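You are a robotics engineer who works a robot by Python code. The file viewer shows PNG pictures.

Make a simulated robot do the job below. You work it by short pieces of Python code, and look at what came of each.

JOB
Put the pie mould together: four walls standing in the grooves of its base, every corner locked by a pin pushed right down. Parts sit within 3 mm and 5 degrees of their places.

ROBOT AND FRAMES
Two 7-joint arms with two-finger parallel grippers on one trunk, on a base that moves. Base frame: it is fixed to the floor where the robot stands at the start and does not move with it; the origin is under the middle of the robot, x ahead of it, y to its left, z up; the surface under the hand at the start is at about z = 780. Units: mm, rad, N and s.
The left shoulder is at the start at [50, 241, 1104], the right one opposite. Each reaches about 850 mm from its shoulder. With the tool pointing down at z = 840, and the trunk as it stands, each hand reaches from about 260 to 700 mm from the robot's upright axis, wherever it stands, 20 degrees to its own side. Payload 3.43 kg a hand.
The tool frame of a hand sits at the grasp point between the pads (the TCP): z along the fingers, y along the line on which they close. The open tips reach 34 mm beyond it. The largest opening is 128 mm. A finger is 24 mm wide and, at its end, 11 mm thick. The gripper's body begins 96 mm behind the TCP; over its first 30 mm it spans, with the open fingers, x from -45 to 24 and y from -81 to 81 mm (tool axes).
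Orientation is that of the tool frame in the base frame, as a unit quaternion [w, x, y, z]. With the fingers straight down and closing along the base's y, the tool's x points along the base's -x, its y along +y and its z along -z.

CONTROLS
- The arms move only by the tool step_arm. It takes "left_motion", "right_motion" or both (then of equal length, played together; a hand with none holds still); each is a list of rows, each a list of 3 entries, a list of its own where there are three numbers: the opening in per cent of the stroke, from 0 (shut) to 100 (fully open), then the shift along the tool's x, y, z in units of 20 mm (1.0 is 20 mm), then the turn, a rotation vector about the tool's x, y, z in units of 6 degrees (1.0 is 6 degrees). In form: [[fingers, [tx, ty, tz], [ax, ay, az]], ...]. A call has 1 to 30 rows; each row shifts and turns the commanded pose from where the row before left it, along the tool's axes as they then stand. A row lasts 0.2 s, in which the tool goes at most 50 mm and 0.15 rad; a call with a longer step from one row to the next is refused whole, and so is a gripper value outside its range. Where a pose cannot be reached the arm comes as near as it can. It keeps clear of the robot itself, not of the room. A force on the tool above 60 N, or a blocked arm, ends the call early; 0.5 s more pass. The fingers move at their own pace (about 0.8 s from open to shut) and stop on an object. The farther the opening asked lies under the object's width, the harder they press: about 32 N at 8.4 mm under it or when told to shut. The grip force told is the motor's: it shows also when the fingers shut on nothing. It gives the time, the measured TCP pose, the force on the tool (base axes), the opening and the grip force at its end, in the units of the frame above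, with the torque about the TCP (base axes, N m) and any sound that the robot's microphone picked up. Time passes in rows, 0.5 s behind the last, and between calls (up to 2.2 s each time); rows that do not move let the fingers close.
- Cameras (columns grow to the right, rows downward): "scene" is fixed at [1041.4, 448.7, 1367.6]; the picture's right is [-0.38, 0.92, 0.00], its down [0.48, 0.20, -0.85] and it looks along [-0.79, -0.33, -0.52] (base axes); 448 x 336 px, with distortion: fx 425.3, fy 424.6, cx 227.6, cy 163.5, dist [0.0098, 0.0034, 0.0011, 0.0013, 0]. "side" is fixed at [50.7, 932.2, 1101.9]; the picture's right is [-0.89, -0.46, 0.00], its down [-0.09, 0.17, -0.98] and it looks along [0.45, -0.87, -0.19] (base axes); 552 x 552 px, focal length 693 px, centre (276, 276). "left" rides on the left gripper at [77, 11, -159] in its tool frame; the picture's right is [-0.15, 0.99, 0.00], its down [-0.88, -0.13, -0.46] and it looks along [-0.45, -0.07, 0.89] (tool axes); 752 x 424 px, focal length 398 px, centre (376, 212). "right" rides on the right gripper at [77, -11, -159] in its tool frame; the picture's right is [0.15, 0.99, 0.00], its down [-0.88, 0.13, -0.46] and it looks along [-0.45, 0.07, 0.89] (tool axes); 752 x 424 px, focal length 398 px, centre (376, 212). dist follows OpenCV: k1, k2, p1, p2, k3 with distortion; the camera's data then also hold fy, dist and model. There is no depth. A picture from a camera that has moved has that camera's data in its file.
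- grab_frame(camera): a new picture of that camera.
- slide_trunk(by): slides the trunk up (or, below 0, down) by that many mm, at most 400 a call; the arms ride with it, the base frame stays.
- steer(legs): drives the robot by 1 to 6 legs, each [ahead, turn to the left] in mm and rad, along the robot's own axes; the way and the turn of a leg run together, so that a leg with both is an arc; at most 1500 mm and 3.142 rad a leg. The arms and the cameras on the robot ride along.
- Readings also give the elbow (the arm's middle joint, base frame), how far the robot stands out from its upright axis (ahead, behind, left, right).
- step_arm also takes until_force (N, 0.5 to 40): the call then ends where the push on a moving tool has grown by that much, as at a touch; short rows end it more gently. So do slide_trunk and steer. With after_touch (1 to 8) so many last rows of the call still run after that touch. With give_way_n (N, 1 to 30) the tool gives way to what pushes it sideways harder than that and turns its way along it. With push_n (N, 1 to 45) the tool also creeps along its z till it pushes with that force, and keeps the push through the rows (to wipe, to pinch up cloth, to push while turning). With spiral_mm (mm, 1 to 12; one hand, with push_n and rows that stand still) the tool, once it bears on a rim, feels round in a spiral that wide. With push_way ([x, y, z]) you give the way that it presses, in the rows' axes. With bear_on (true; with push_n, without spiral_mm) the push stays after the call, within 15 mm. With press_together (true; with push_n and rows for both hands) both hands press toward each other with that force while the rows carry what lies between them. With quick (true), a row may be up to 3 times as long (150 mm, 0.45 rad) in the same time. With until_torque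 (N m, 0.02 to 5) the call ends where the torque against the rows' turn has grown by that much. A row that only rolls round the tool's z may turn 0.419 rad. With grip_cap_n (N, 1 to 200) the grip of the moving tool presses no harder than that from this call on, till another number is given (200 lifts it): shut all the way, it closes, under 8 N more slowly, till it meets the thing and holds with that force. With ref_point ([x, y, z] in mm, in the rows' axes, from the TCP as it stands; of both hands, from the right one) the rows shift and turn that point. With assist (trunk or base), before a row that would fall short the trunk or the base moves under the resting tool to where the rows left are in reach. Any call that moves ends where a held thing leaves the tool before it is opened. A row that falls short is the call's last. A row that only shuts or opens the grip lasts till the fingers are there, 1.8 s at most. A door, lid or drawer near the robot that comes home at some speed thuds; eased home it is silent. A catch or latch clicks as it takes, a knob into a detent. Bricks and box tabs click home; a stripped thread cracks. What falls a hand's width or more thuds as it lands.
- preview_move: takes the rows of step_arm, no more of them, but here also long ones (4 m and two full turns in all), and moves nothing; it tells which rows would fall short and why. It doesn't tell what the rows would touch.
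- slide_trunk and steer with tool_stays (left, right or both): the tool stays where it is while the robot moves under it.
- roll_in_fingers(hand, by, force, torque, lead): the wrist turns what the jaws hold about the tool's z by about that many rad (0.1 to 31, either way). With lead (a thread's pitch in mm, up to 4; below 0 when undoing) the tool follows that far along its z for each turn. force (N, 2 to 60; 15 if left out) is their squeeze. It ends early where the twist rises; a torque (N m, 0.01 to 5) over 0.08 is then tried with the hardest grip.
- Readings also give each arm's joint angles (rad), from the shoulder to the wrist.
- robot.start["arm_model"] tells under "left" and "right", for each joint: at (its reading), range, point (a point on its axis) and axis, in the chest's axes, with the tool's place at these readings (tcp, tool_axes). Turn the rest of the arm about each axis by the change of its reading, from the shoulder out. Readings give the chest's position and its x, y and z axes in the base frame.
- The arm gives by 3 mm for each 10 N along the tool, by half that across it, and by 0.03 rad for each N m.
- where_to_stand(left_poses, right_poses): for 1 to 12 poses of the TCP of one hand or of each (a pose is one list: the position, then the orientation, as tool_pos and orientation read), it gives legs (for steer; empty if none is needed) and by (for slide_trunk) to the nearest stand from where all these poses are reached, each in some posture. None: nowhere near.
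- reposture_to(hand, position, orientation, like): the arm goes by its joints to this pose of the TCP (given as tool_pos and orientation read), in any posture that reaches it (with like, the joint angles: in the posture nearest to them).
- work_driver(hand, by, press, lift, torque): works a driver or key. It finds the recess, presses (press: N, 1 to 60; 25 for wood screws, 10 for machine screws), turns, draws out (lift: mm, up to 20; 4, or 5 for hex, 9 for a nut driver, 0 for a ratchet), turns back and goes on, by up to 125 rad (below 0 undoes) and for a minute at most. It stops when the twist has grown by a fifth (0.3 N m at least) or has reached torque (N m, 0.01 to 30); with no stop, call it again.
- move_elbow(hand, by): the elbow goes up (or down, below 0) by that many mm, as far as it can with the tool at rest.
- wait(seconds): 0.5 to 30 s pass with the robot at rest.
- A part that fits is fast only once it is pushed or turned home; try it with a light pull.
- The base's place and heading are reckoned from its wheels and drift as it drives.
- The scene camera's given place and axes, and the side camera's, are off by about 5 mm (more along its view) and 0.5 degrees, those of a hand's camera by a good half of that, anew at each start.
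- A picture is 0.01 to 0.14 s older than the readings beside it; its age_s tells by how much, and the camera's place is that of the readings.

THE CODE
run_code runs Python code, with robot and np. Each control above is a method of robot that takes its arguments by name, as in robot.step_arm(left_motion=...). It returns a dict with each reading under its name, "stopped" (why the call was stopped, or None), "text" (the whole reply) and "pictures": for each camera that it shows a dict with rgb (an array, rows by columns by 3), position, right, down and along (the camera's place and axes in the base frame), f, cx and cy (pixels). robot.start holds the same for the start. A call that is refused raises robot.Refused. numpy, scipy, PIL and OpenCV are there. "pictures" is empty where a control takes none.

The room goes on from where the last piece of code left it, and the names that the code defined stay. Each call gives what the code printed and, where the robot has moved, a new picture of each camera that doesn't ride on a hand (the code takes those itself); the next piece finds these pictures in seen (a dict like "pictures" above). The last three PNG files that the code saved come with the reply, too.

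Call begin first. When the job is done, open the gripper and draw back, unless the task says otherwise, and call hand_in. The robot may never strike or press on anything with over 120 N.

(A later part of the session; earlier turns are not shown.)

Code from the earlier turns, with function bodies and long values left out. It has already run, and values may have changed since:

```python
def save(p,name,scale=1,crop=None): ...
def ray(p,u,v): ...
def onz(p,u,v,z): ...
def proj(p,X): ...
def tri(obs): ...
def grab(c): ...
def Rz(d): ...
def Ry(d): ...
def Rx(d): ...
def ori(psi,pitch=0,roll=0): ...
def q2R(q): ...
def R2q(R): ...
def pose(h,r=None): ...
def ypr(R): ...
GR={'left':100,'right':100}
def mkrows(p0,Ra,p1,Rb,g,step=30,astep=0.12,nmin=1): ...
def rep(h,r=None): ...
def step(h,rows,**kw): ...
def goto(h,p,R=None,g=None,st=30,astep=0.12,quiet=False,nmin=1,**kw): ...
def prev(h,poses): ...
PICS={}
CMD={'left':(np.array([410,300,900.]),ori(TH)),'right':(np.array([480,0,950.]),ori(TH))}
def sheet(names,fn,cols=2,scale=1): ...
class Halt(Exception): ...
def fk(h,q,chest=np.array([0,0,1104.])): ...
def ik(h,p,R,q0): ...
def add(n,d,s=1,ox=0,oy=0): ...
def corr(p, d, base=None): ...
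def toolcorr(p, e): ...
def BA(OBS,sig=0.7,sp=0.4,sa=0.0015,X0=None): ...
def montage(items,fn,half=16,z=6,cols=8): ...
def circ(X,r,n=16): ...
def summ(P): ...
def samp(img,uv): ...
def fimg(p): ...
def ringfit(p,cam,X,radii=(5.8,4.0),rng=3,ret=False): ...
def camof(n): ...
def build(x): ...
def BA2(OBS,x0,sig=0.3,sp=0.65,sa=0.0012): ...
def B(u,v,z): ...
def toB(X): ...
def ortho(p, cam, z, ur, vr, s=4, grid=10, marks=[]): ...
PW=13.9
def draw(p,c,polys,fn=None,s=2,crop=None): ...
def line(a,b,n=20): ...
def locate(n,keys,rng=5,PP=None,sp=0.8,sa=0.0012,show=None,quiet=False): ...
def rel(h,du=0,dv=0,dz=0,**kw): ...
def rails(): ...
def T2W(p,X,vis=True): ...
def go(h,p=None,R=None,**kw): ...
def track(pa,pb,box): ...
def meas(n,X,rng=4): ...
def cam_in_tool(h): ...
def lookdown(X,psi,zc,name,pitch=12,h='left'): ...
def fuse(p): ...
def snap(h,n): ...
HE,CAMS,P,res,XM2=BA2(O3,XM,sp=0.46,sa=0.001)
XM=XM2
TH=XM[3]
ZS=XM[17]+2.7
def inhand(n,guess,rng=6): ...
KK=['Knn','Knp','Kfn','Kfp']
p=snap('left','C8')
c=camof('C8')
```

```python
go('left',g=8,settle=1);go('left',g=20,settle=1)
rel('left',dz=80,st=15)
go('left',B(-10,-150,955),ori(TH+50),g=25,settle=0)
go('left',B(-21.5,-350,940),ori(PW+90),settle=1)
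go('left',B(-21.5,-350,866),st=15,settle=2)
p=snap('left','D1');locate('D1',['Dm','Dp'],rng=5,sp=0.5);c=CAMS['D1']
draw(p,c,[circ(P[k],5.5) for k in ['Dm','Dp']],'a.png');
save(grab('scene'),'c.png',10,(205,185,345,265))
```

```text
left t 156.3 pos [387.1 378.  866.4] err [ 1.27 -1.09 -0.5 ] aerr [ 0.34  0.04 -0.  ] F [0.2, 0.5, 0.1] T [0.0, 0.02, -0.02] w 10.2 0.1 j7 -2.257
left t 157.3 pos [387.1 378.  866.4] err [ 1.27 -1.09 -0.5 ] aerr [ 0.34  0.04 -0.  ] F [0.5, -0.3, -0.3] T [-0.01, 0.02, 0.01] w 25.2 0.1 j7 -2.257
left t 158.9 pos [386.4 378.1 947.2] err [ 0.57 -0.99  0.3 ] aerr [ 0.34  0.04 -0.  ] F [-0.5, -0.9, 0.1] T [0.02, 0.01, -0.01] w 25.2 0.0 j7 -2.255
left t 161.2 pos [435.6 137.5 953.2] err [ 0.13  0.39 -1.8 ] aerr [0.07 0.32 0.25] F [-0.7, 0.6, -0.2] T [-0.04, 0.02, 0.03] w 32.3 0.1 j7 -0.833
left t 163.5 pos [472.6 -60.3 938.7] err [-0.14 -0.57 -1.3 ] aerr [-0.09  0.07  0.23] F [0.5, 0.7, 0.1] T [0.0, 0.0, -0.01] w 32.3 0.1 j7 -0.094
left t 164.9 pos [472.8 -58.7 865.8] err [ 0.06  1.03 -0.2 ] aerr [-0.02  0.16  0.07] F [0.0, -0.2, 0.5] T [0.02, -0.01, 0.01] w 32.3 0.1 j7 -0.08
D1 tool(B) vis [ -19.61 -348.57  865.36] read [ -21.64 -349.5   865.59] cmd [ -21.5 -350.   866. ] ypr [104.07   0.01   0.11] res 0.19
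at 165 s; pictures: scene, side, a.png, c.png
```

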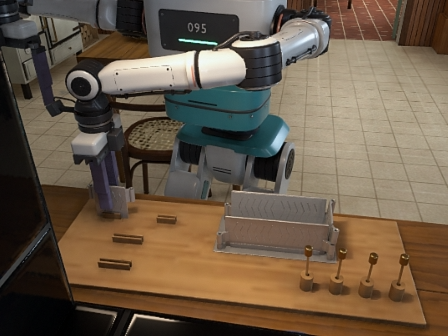

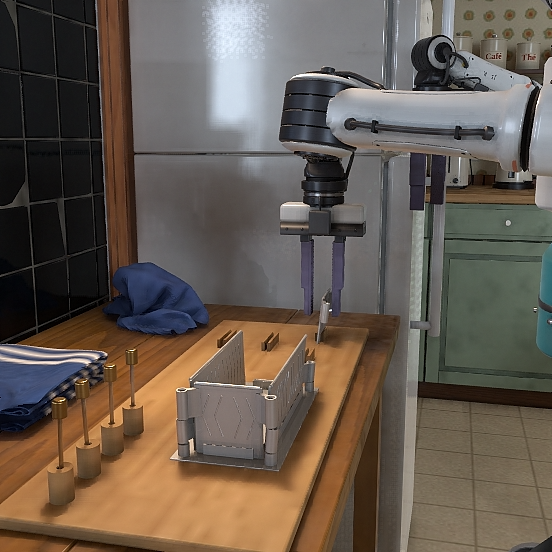

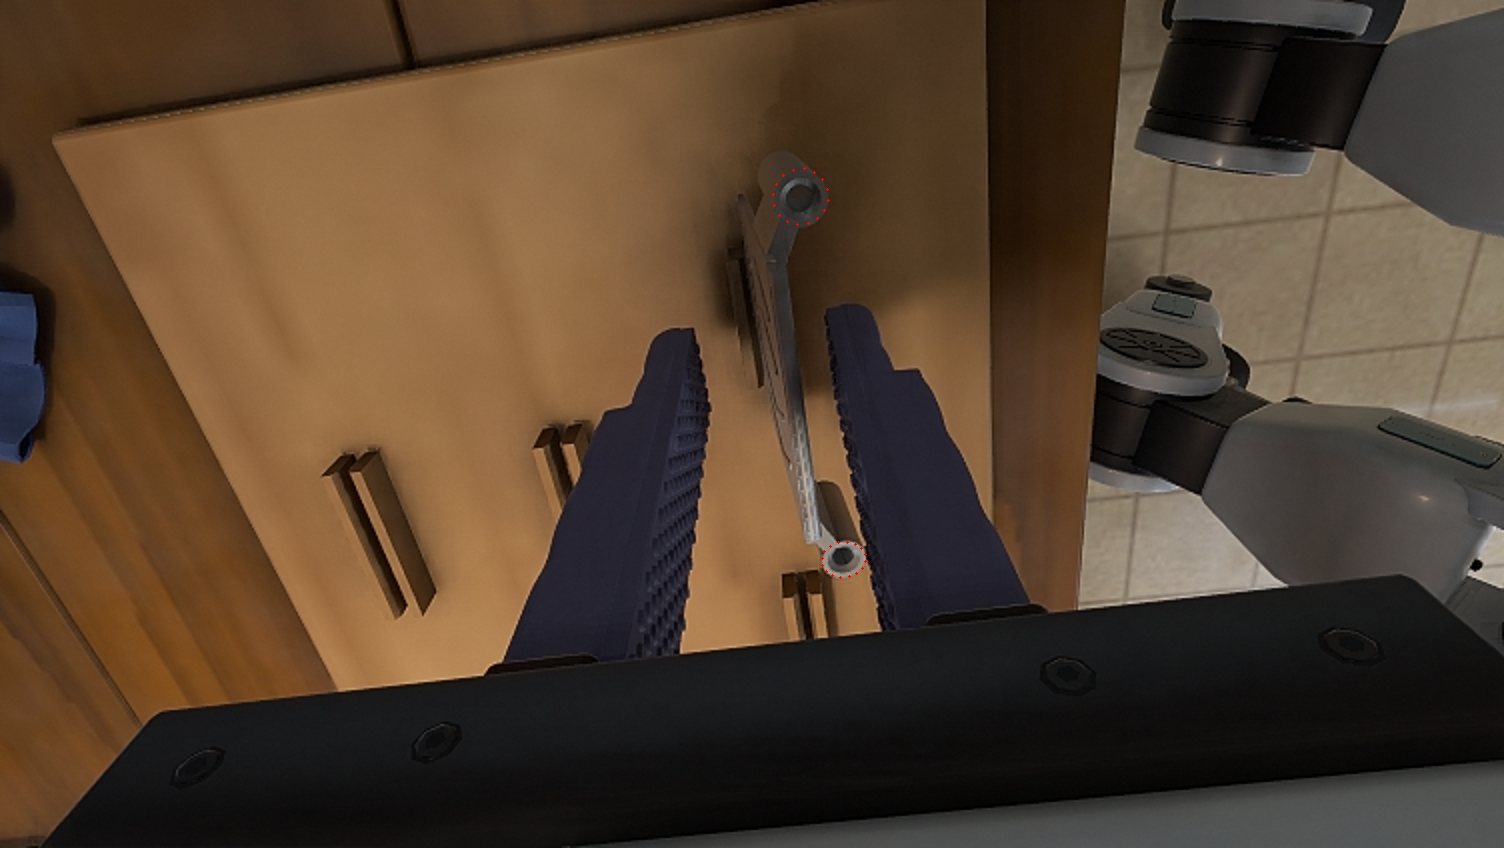

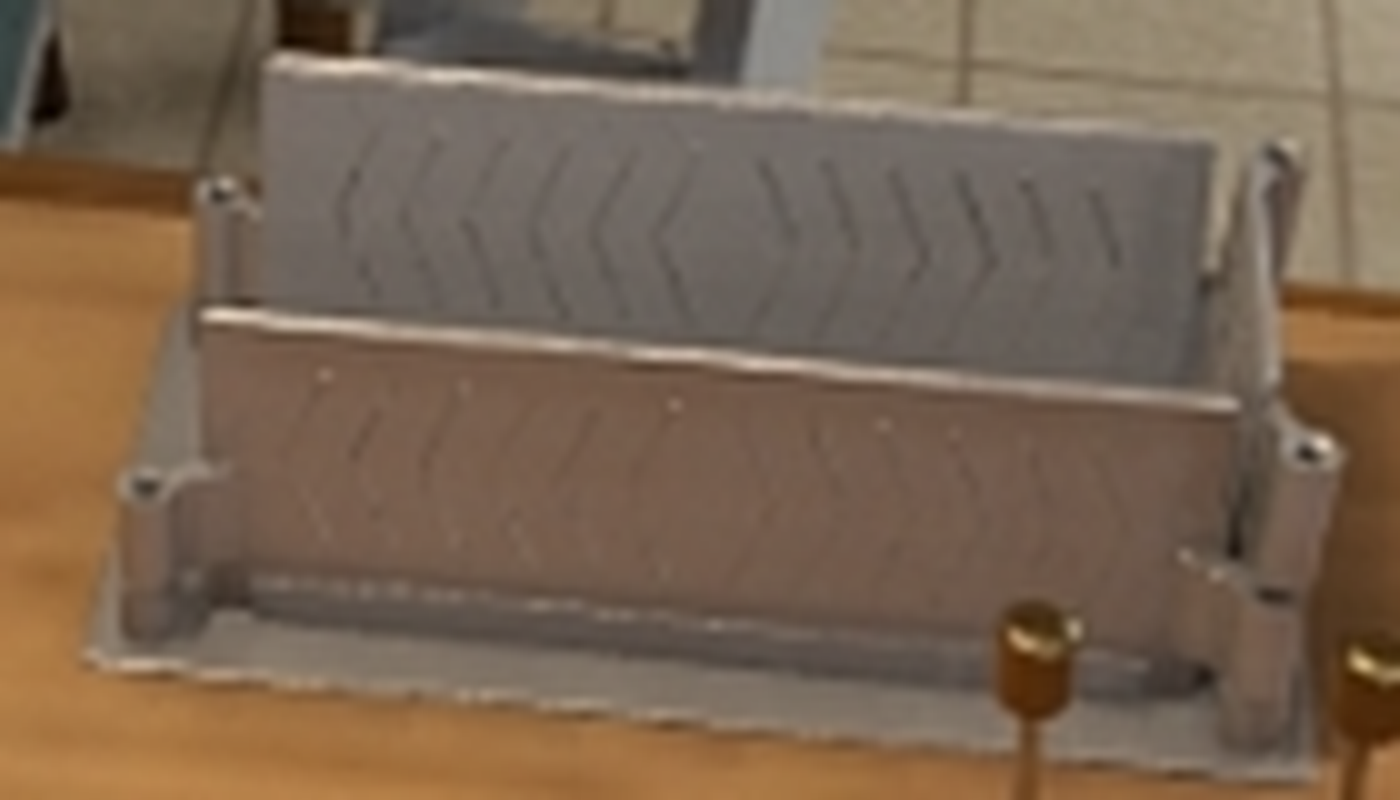

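```python
go('left',g=0,settle=0);go('left',settle=2)
p=snap('left','D3');zD=p['tp'][2]-XM[17];print(zD)
rel('left',dz=20,st=5)
rel('left',dz=80,st=20,settle=2)
p=snap('left','D4');kD=inhand('D4',[46,8,zD],8);print(kD);kD=kD[0]
go('left',B(-10,-220,966),ori(TH+135),st=25,astep=0.09,settle=0)
go('left',B(-(kD[0]-45),-98,966),ori(TH+180),st=25,astep=0.09)
go('left',B(-(kD[0]-45),-98,950),st=15,settle=2)
p=snap('left','D5');c=camof('D5');print(toB(p['tp']))
draw(p,c,[circ(P[k],5.5) for k in KK]+rails()+[circ(T2W(p,kD),5.5)],'a.png');
```

```text
left t 165.7 pos [473.3 -58.5 865.7] err [ 0.56  1.23 -0.3 ] aerr [0.   0.   0.07] F [1.1, 0.0, 0.0] T [0.01, -0.08, 0.01] w 1.0 32.5 j7 -0.079
left t 166.4 pos [473.2 -58.5 865.7] err [ 0.46  1.23 -0.3 ] aerr [0.   0.   0.07] F [1.3, 1.0, 0.2] T [0.03, -0.09, -0.04] w 1.0 32.3 j7 -0.079
0.15934062839426133
left t 167.5 pos [472.4 -60.2 885.6] err [-0.34 -0.47 -0.4 ] aerr [-0.18  0.14  0.07] F [0.2, -0.6, 0.0] T [-0.03, -0.02, -0.01] w 1.0 32.4 j7 -0.084
left t 168.8 pos [472.5 -60.1 965.2] err [-0.24 -0.37 -0.8 ] aerr [-0.18  0.14  0.07] F [0.6, 0.4, -0.4] T [-0.02, 0.0, -0.01] w 1.0 32.3 j7 -0.108
(array([45.72,  8.28,  0.16]), array([387.34, 101.72]))
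left t 171.2 pos [452.1  69.5 964.9] err [-0.32  0.31 -1.1 ] aerr [ 0.19 -0.17 -0.08] F [1.1, -0.3, -0.7] T [0.02, 0.0, -0.01] w 1.0 32.1 j7 0.672
left t 173.6 pos [432.6 190.2 966.5] err [0.71 0.39 0.5 ] aerr [ 0.2   0.26 -0.23] F [1.2, -1.1, -0.5] T [0.0, 0.0, 0.0] w 1.0 32.1 j7 1.304
left t 174.4 pos [432.1 189.4 950.4] err [ 0.21 -0.41  0.4 ] aerr [ 0.19  0.37 -0.23] F [0.3, 1.1, -0.6] T [-0.04, 0.01, -0.03] w 1.0 32.1 j7 1.309
[ -0.2  -98.69 950.59]
at 174 s; pictures: scene, side, a.png
```

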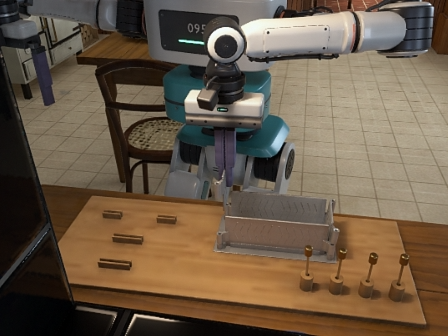

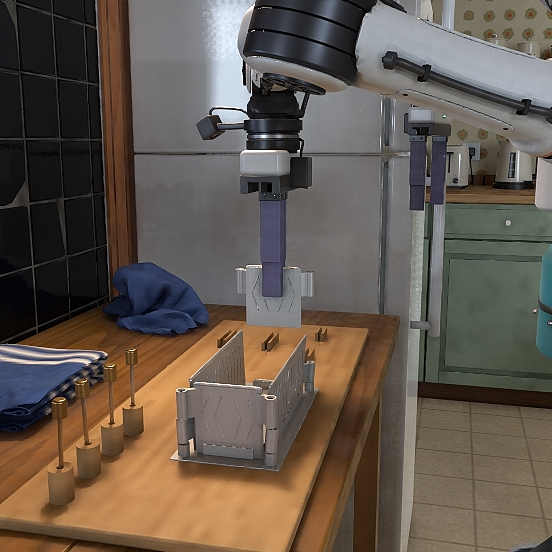

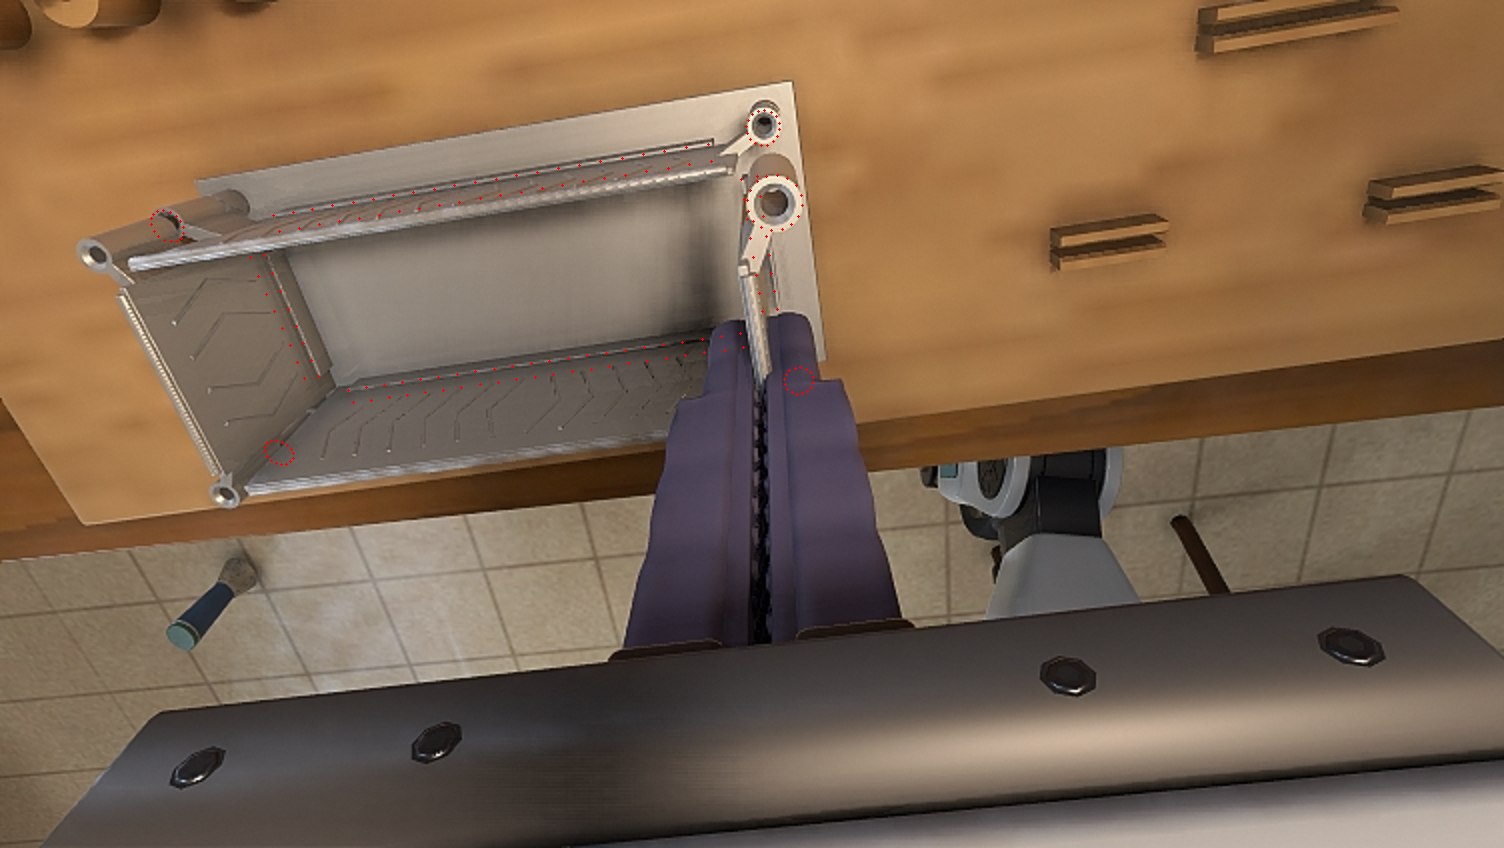

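```python
locate('D5',['Kfn'],rng=3,sp=0.5)
r=go('left',B(-0.9,-97.4,883),st=4,settle=1,until_force=4)
p=snap('left','D6');c=camof('D6');print(toB(p['tp']),ypr(p['tR']))
PC=[line(B(a*52.5,b*112.5,798.5),B(a*52.5,b*100,798.5),4) for a in(1,-1) for b in(1,-1)]
draw(p,c,[circ(P[k],5.5) for k in KK]+rails()+PC,'a.png',8,(340,35,440,165))
save(grab('side'),'b.png',8,(220,320,330,430))
save(grab('scene'),'c.png',10,(195,175,275,265))
```

```text
D5 tool(B) vis [ -0.82 -98.35 950.66] read [ -0.2  -98.69 950.59] cmd [ -0.72 -98.   950.  ] ypr [-166.2    -0.28   -0.23] res 0.12
left t 178.2 pos [433.1 189.9 883.5] err [ 1.53 -0.45  0.5 ] aerr [ 0.2   0.26 -0.23] F [0.0, -0.5, -0.2] T [-0.03, -0.01, -0.03] w 1.0 31.7 j7 1.328
[  0.41 -97.59 883.33] [-166.24   -0.23   -0.24]
at 178 s; pictures: scene, side, a.png, b.png, c.png
```

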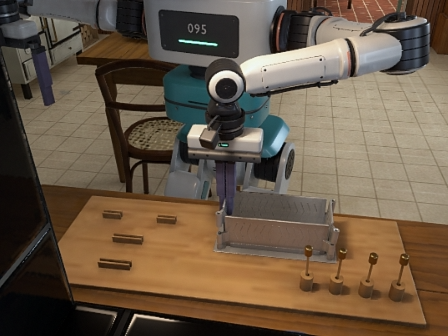

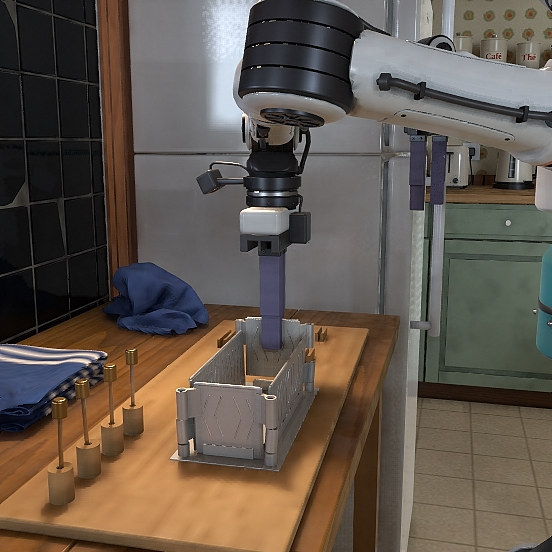

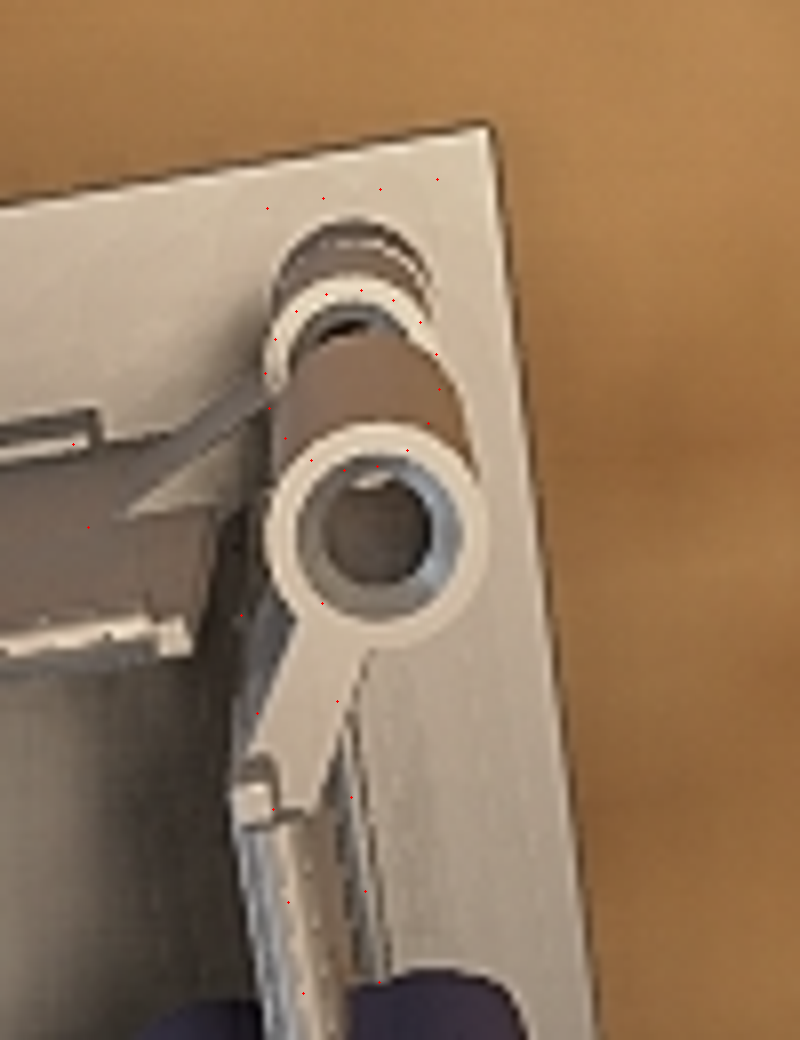

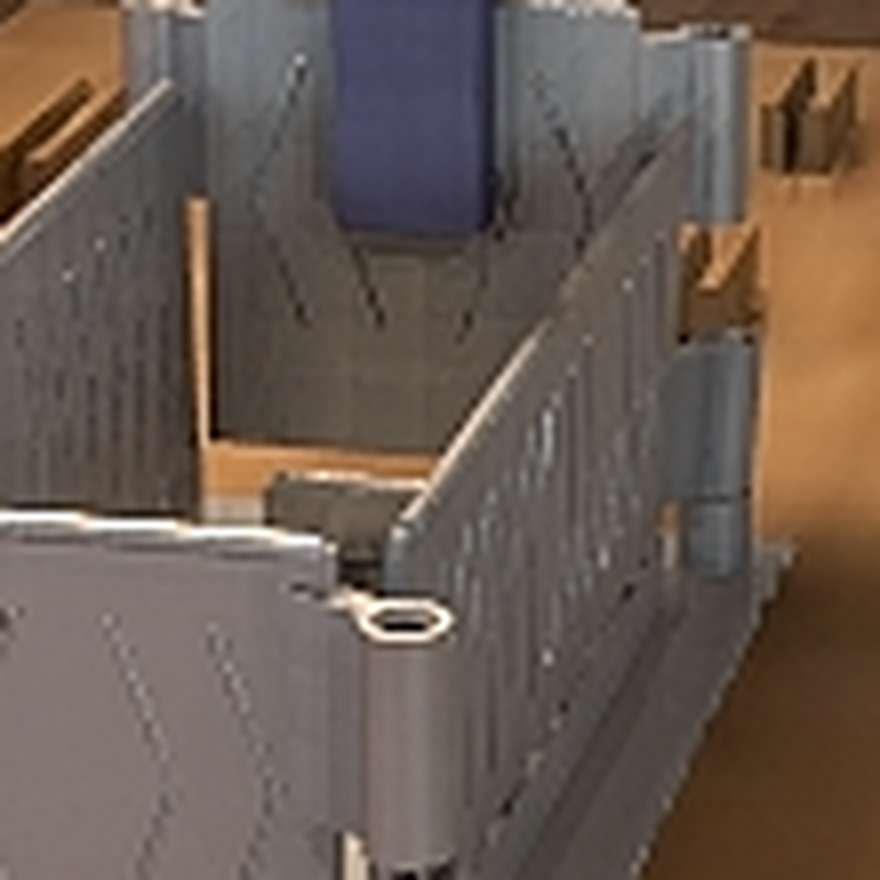

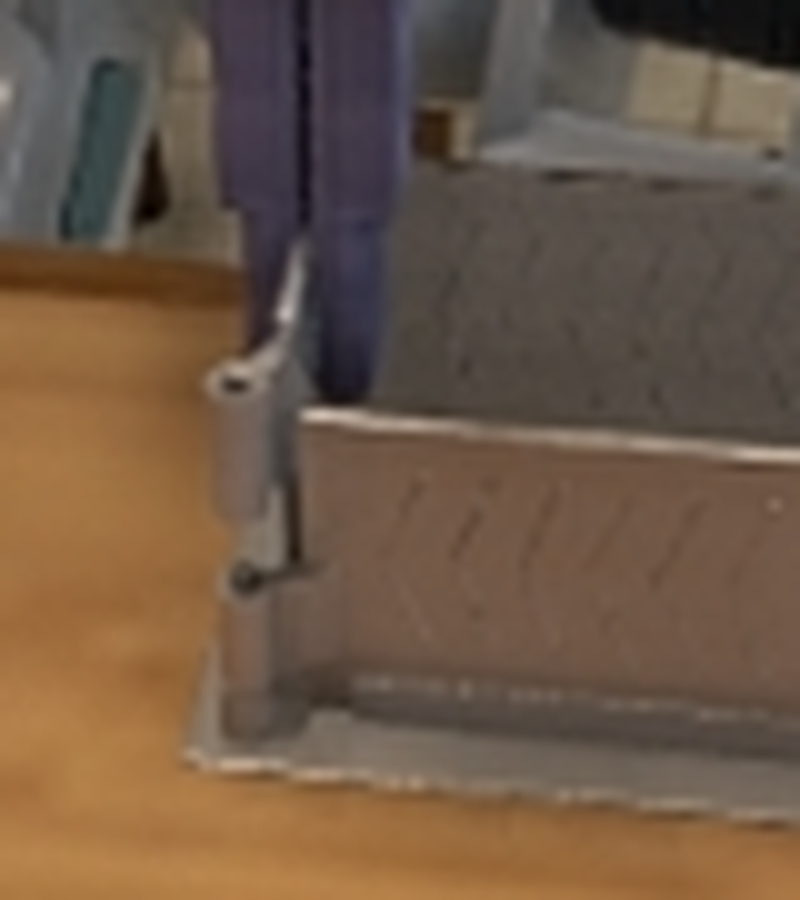

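```python
rel('left',du=-0.1,dv=0.6,settle=1)
r=rel('left',dz=-21,st=1.5,settle=0,until_force=5)
p=snap('left','D7');c=camof('D7');print(toB(p['tp']),ypr(p['tR']))
draw(p,c,[circ(P[k],5.5) for k in KK]+rails()+[circ(P['Sfn']-[0,0,10],5.5)],'a.png',8,(340,35,440,165))
save(grab('side'),'b.png',8,(220,320,330,430))
save(grab('scene'),'c.png',10,(195,175,275,265))
```

```text
left t 178.7 pos [433.1 189.8 883.3] err [ 1.77 -1.1   0.3 ] aerr [ 0.09  0.24 -0.34] F [-1.1, -0.1, -0.1] T [-0.02, 0.01, 0.01] w 1.0 31.4 j7 1.328
STOPPED stopped in row 14 (left hand): the force on the tool changed by as much as was asked; the commanded pose now lies on the row's line, as far along as the tool got
left t 182.0 pos [432.  189.9 867.4] err [ 0.67 -1.    5.4 ] aerr [ 0.09  0.24 -0.34] F [0.0, 0.3, 0.9] T [0.06, 0.0, 0.01] w 1.0 31.9 j7 1.337
[ -0.51 -97.74 867.43] [-166.32   -0.18   -0.17]
at 182 s; pictures: scene, side, a.png, b.png, c.png
```

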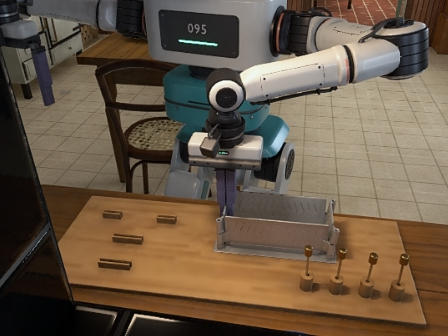

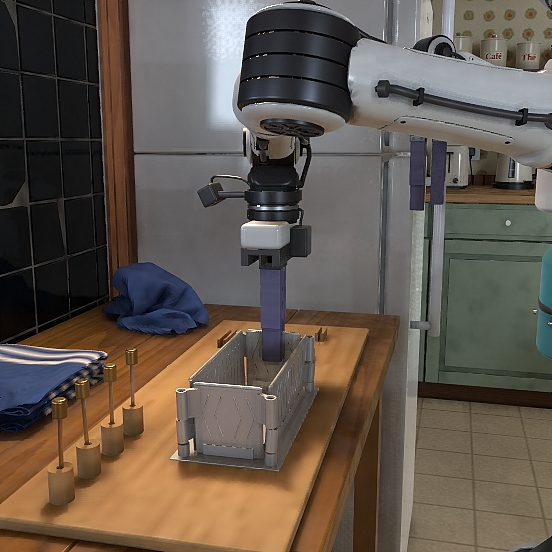

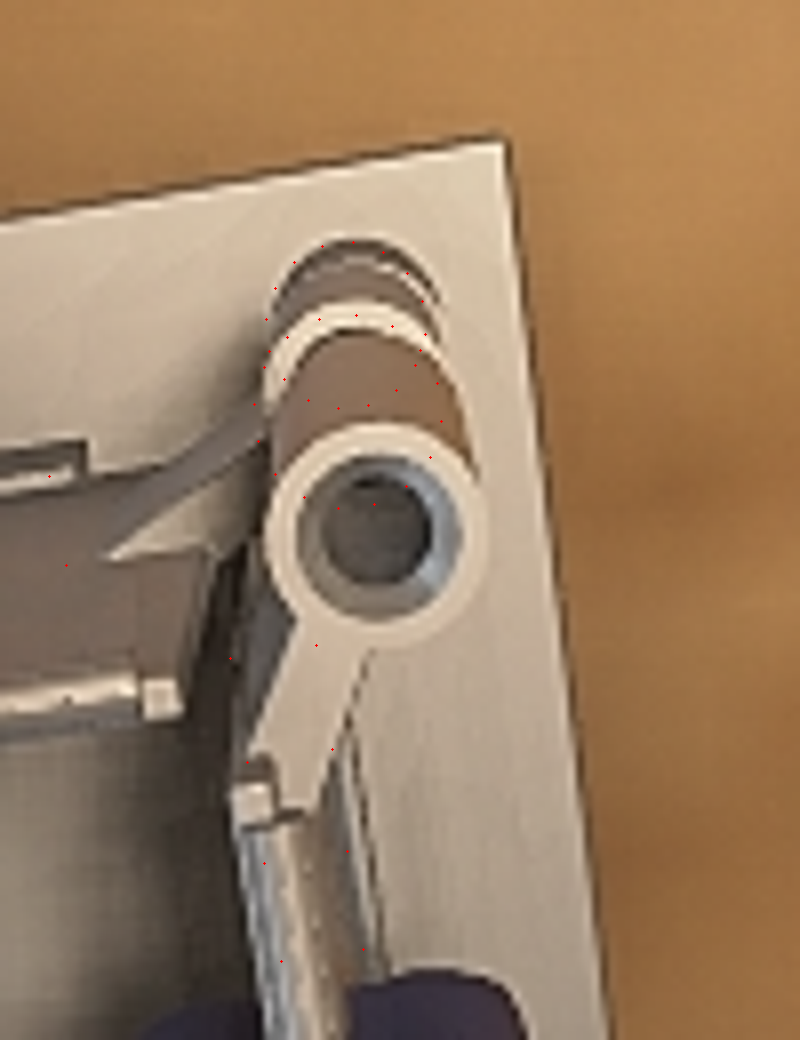

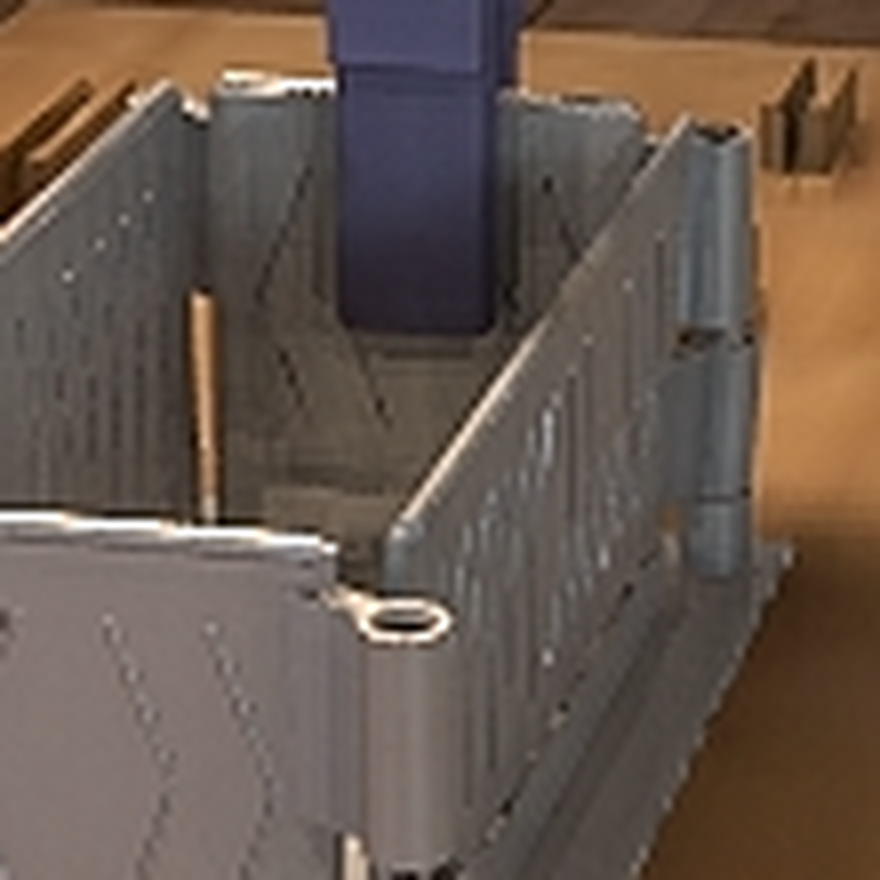

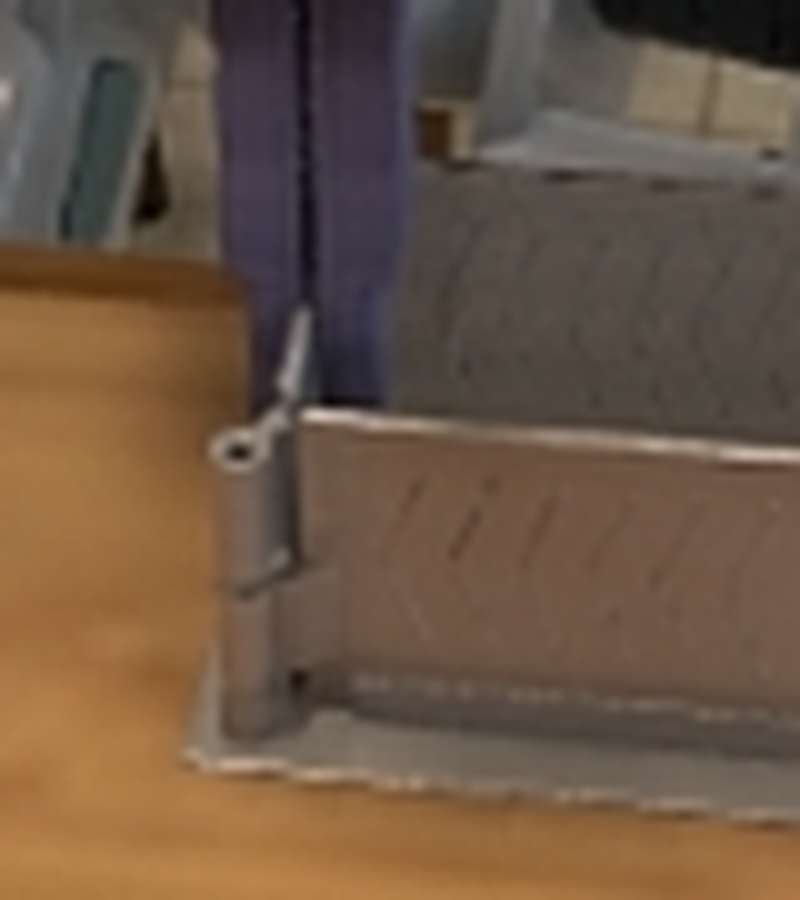

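```python
go('left',g=8,settle=1);go('left',g=20,settle=1)
rel('left',dz=85,st=15)
GR['left']=100
items=[]
for nm,(u,v) in dict(fn=(45,-105),nn=(-45,-105),np=(-45,105),fp=(45,105)).items():
    p,c=lookdown(B(u,v,0),TH+180,1125,'Q'+nm)
    CAMS['Q'+nm]=c
    X,uv=meas('Q'+nm,B(u,v*1.02,ZS),5);print(X)
    items.append((p,proj(c,B(u,v,ZS)),nm,[proj(c,circ(B(u,v,ZS),5.5))]))
montage(items,'a.png',19,10,4)
sheet(['Qfn','Qnn','Qnp','Qfp'],'b.png')
```

```text
left t 183.0 pos [432.  189.9 867.4] err [ 0.67 -1.    0.  ] aerr [ 0.1   0.13 -0.23] F [-1.3, 0.0, 0.2] T [0.01, 0.01, 0.03] w 10.5 0.1 j7 1.337
left t 184.0 pos [432.  189.9 867.4] err [ 0.67 -1.    0.  ] aerr [ 0.1   0.13 -0.23] F [-0.5, 0.5, -0.5] T [0.02, 0.0, 0.0] w 25.6 0.0 j7 1.337
left t 185.7 pos [433.6 189.8 954.3] err [ 2.27 -1.1   1.9 ] aerr [ 0.1   0.13 -0.23] F [-0.7, 0.0, -0.7] T [-0.02, -0.01, 0.03] w 25.6 0.1 j7 1.307
Qfn cam [  45.65 -105.7  1125.82] tcp [  1.01 -94.87 950.87]
[  44.53 -109.82  867.45]
Qnn cam [ -44.29 -103.85 1124.82] tcp [-88.99 -94.87 950.87]
[ -45.   -108.73  867.45]
Qnp cam [ -45.18  106.23 1125.7 ] tcp [-88.99 115.13 950.87]
[-46.25 109.75 867.45]
Qfp cam [  46.58  104.37 1124.97] tcp [  1.01 115.13 950.87]
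[ 43.89 110.3  867.45]
at 191 s; pictures: scene, side, a.png, b.png
```

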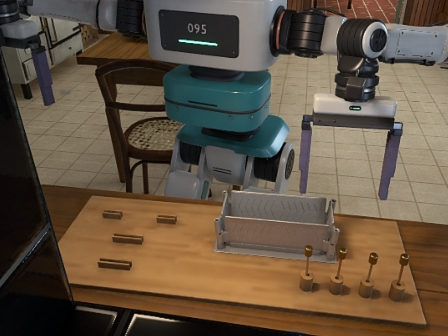

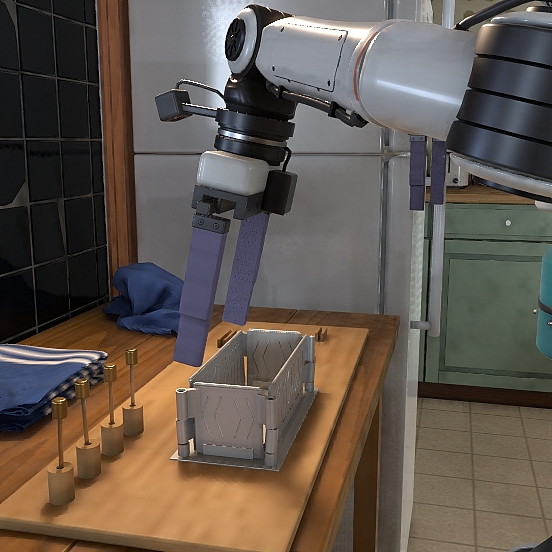

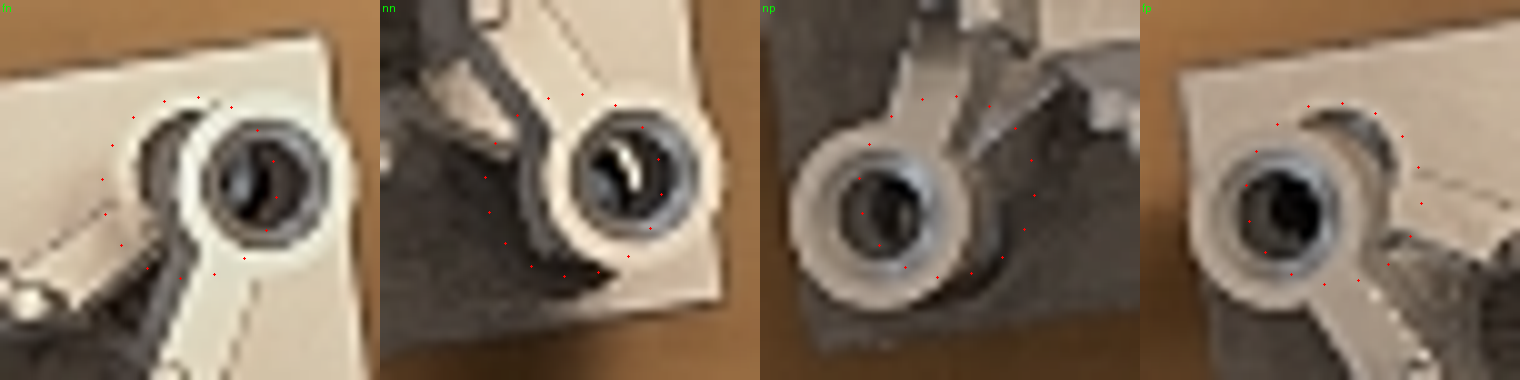

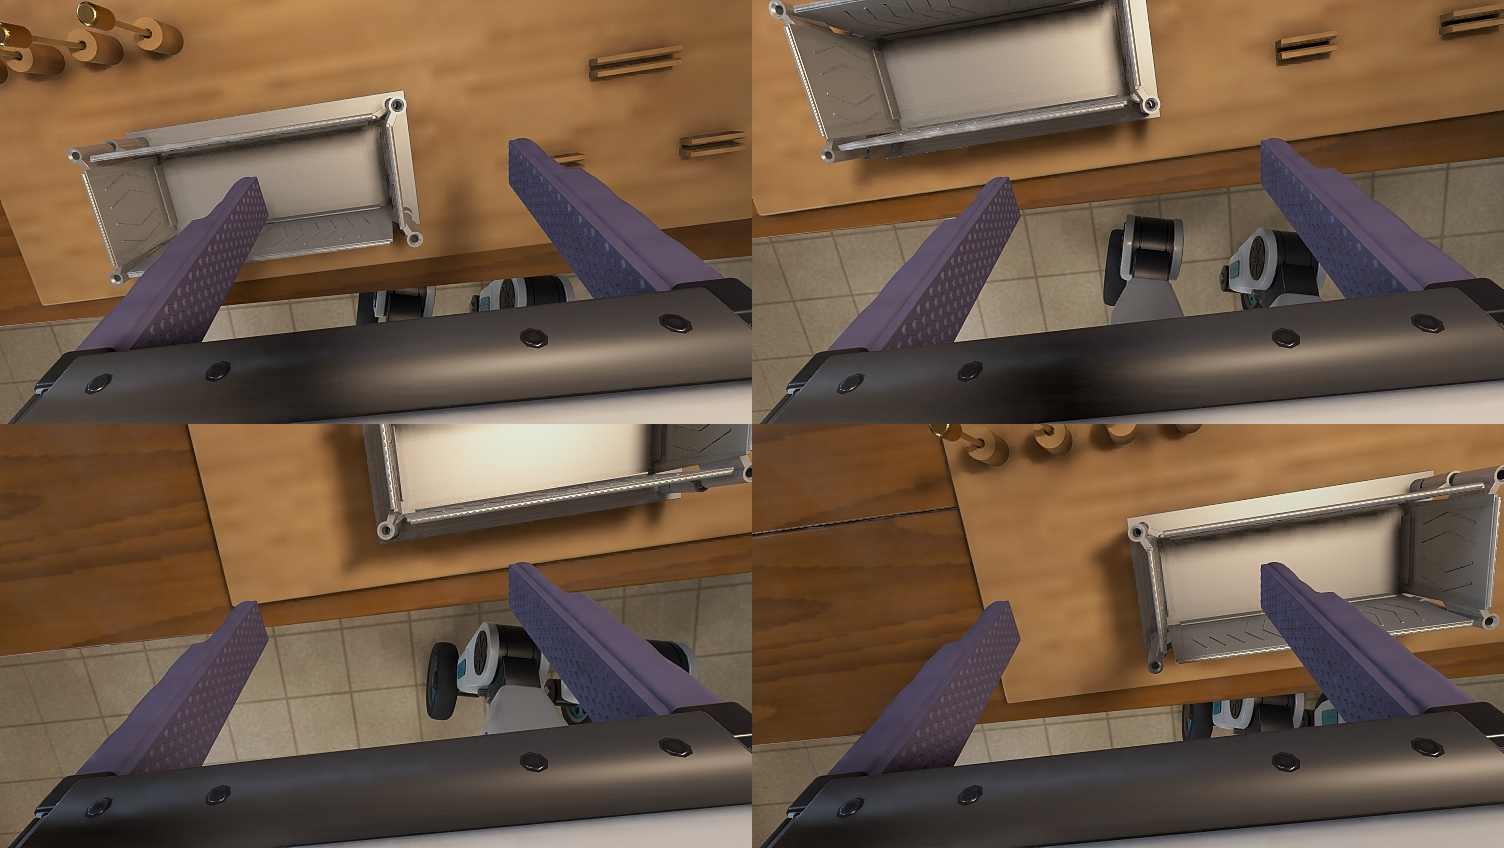

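```python
go('left',B(95,130,960),ori(TH+180),settle=2);snap('left','P1')
go('left',B(125,100,960),ori(TH+135),settle=2);snap('left','P2')
go('left',B(125,110,960),ori(TH+90),settle=2);snap('left','P3')
go('left',B(125,130,960),ori(TH+45),settle=2);snap('left','P4')
sheet(['P1','P2','P3','P4'],'a.png')
```

```text
left t 192.8 pos [470.3 433.4 960.1] err [ 0.74 -0.8   0.1 ] aerr [-0.24  0.09 -0.12] F [-0.5, 0.3, -0.6] T [0.01, 0.03, 0.02] w 127.7 0.0 j7 0.595
left t 194.6 pos [506.9 412.8 960.4] err [0.97 0.45 0.4 ] aerr [-0.08  0.14  0.03] F [0.4, 0.0, -0.4] T [0.01, -0.01, 0.01] w 127.7 0.0 j7 -0.192
left t 196.5 pos [504.5 420.7 960.6] err [ 0.99 -1.36  0.6 ] aerr [-0.02  0.16 -0.04] F [0.5, 0.7, 0.1] T [0.03, 0.02, 0.01] w 127.7 0.1 j7 -1.002
left t 198.4 pos [499.  442.  959.9] err [ 0.33  0.54 -0.1 ] aerr [ 0.2   0.11 -0.35] F [-0.7, -0.3, -0.3] T [0.0, -0.01, 0.0] w 127.7 0.0 j7 -1.833
at 198 s; pictures: scene, side, a.png
```

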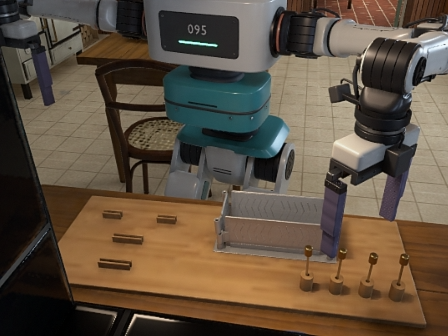

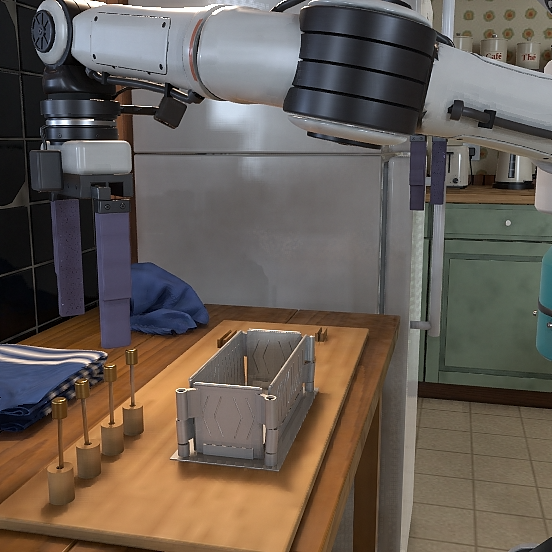

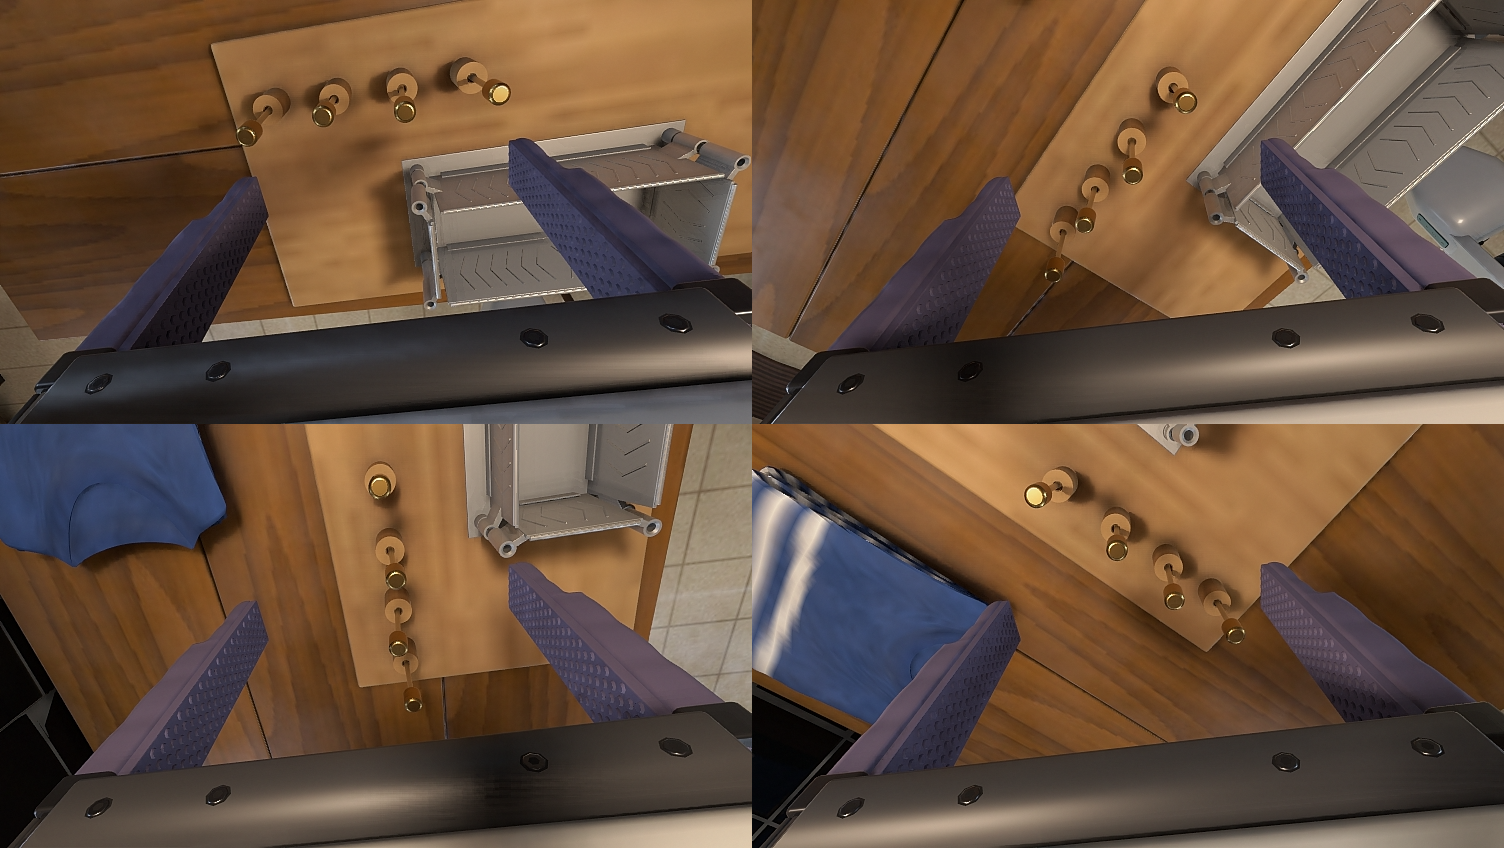

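```python
hp={'P1':[(500,93),(404,111),(322,117),(246,137)],'P2':[(434,101),(380,175),(333,225),(300,274)],'P3':[(379,62),(396,155),(398,224),(413,280)],'P4':[(284,72),(365,127),(422,176),(483,211)]}
ho={'P1':[(471,78),(401,88),(331,98),(267,109)],'P2':[(421,86),(379,141),(343,187),(311,229)],'P3':[(380,58),(390,127),(398,187),(405,239)],'P4':[(306,62),(363,104),(416,143),(463,179)]}
for n in hp: CAMS[n]=camof(n)
HD=[];HO=[];items=[]
for i in range(4):
    X,_=tri([(CAMS[n],*hp[n][i]) for n in hp])
    for it in range(2):
        ob=[(CAMS[n],*ringfit(PICS[n],CAMS[n],X,(4.3,6.0),2.5)[0]) for n in hp];X,rs=tri(ob)
    Y,_=tri([(CAMS[n],*ho[n][i]) for n in hp])
    for it in range(2):
        ob2=[(CAMS[n],*ringfit(PICS[n],CAMS[n],Y,(11,),2.5)[0]) for n in hp];Y,rs2=tri(ob2)
    HD.append(X);HO.append(Y);d=toB(X)-toB(Y)
    print(i,toB(X),np.abs(rs).max().round(2),toB(Y),np.abs(rs2).max().round(2),'lean',d[:2],np.degrees(np.arctan2(np.hypot(*d[:2]),d[2])).round(1))
    for n in hp: items.append((PICS[n],proj(CAMS[n],(X+Y)/2),f'{n} {i}',[proj(CAMS[n],circ(X,6)),proj(CAMS[n],circ(Y,11))]))
montage(items,'a.png',36,5,4)
```

```text
0 [119.81  56.4  887.28] 1.3 [119.78  60.07 826.56] 0.91 lean [ 0.02 -3.67] 3.5
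1 [117.84 111.99 889.05] 0.83 [119.85 109.75 826.92] 0.88 lean [-2.02  2.24] 2.8
2 [122.61 159.85 888.91] 0.69 [119.89 159.34 827.26] 0.78 lean [2.72 0.51] 2.6
3 [117.75 207.74 888.87] 0.66 [119.98 208.89 827.55] 0.74 lean [-2.23 -1.15] 2.3
at 198 s; pictures: a.png
```

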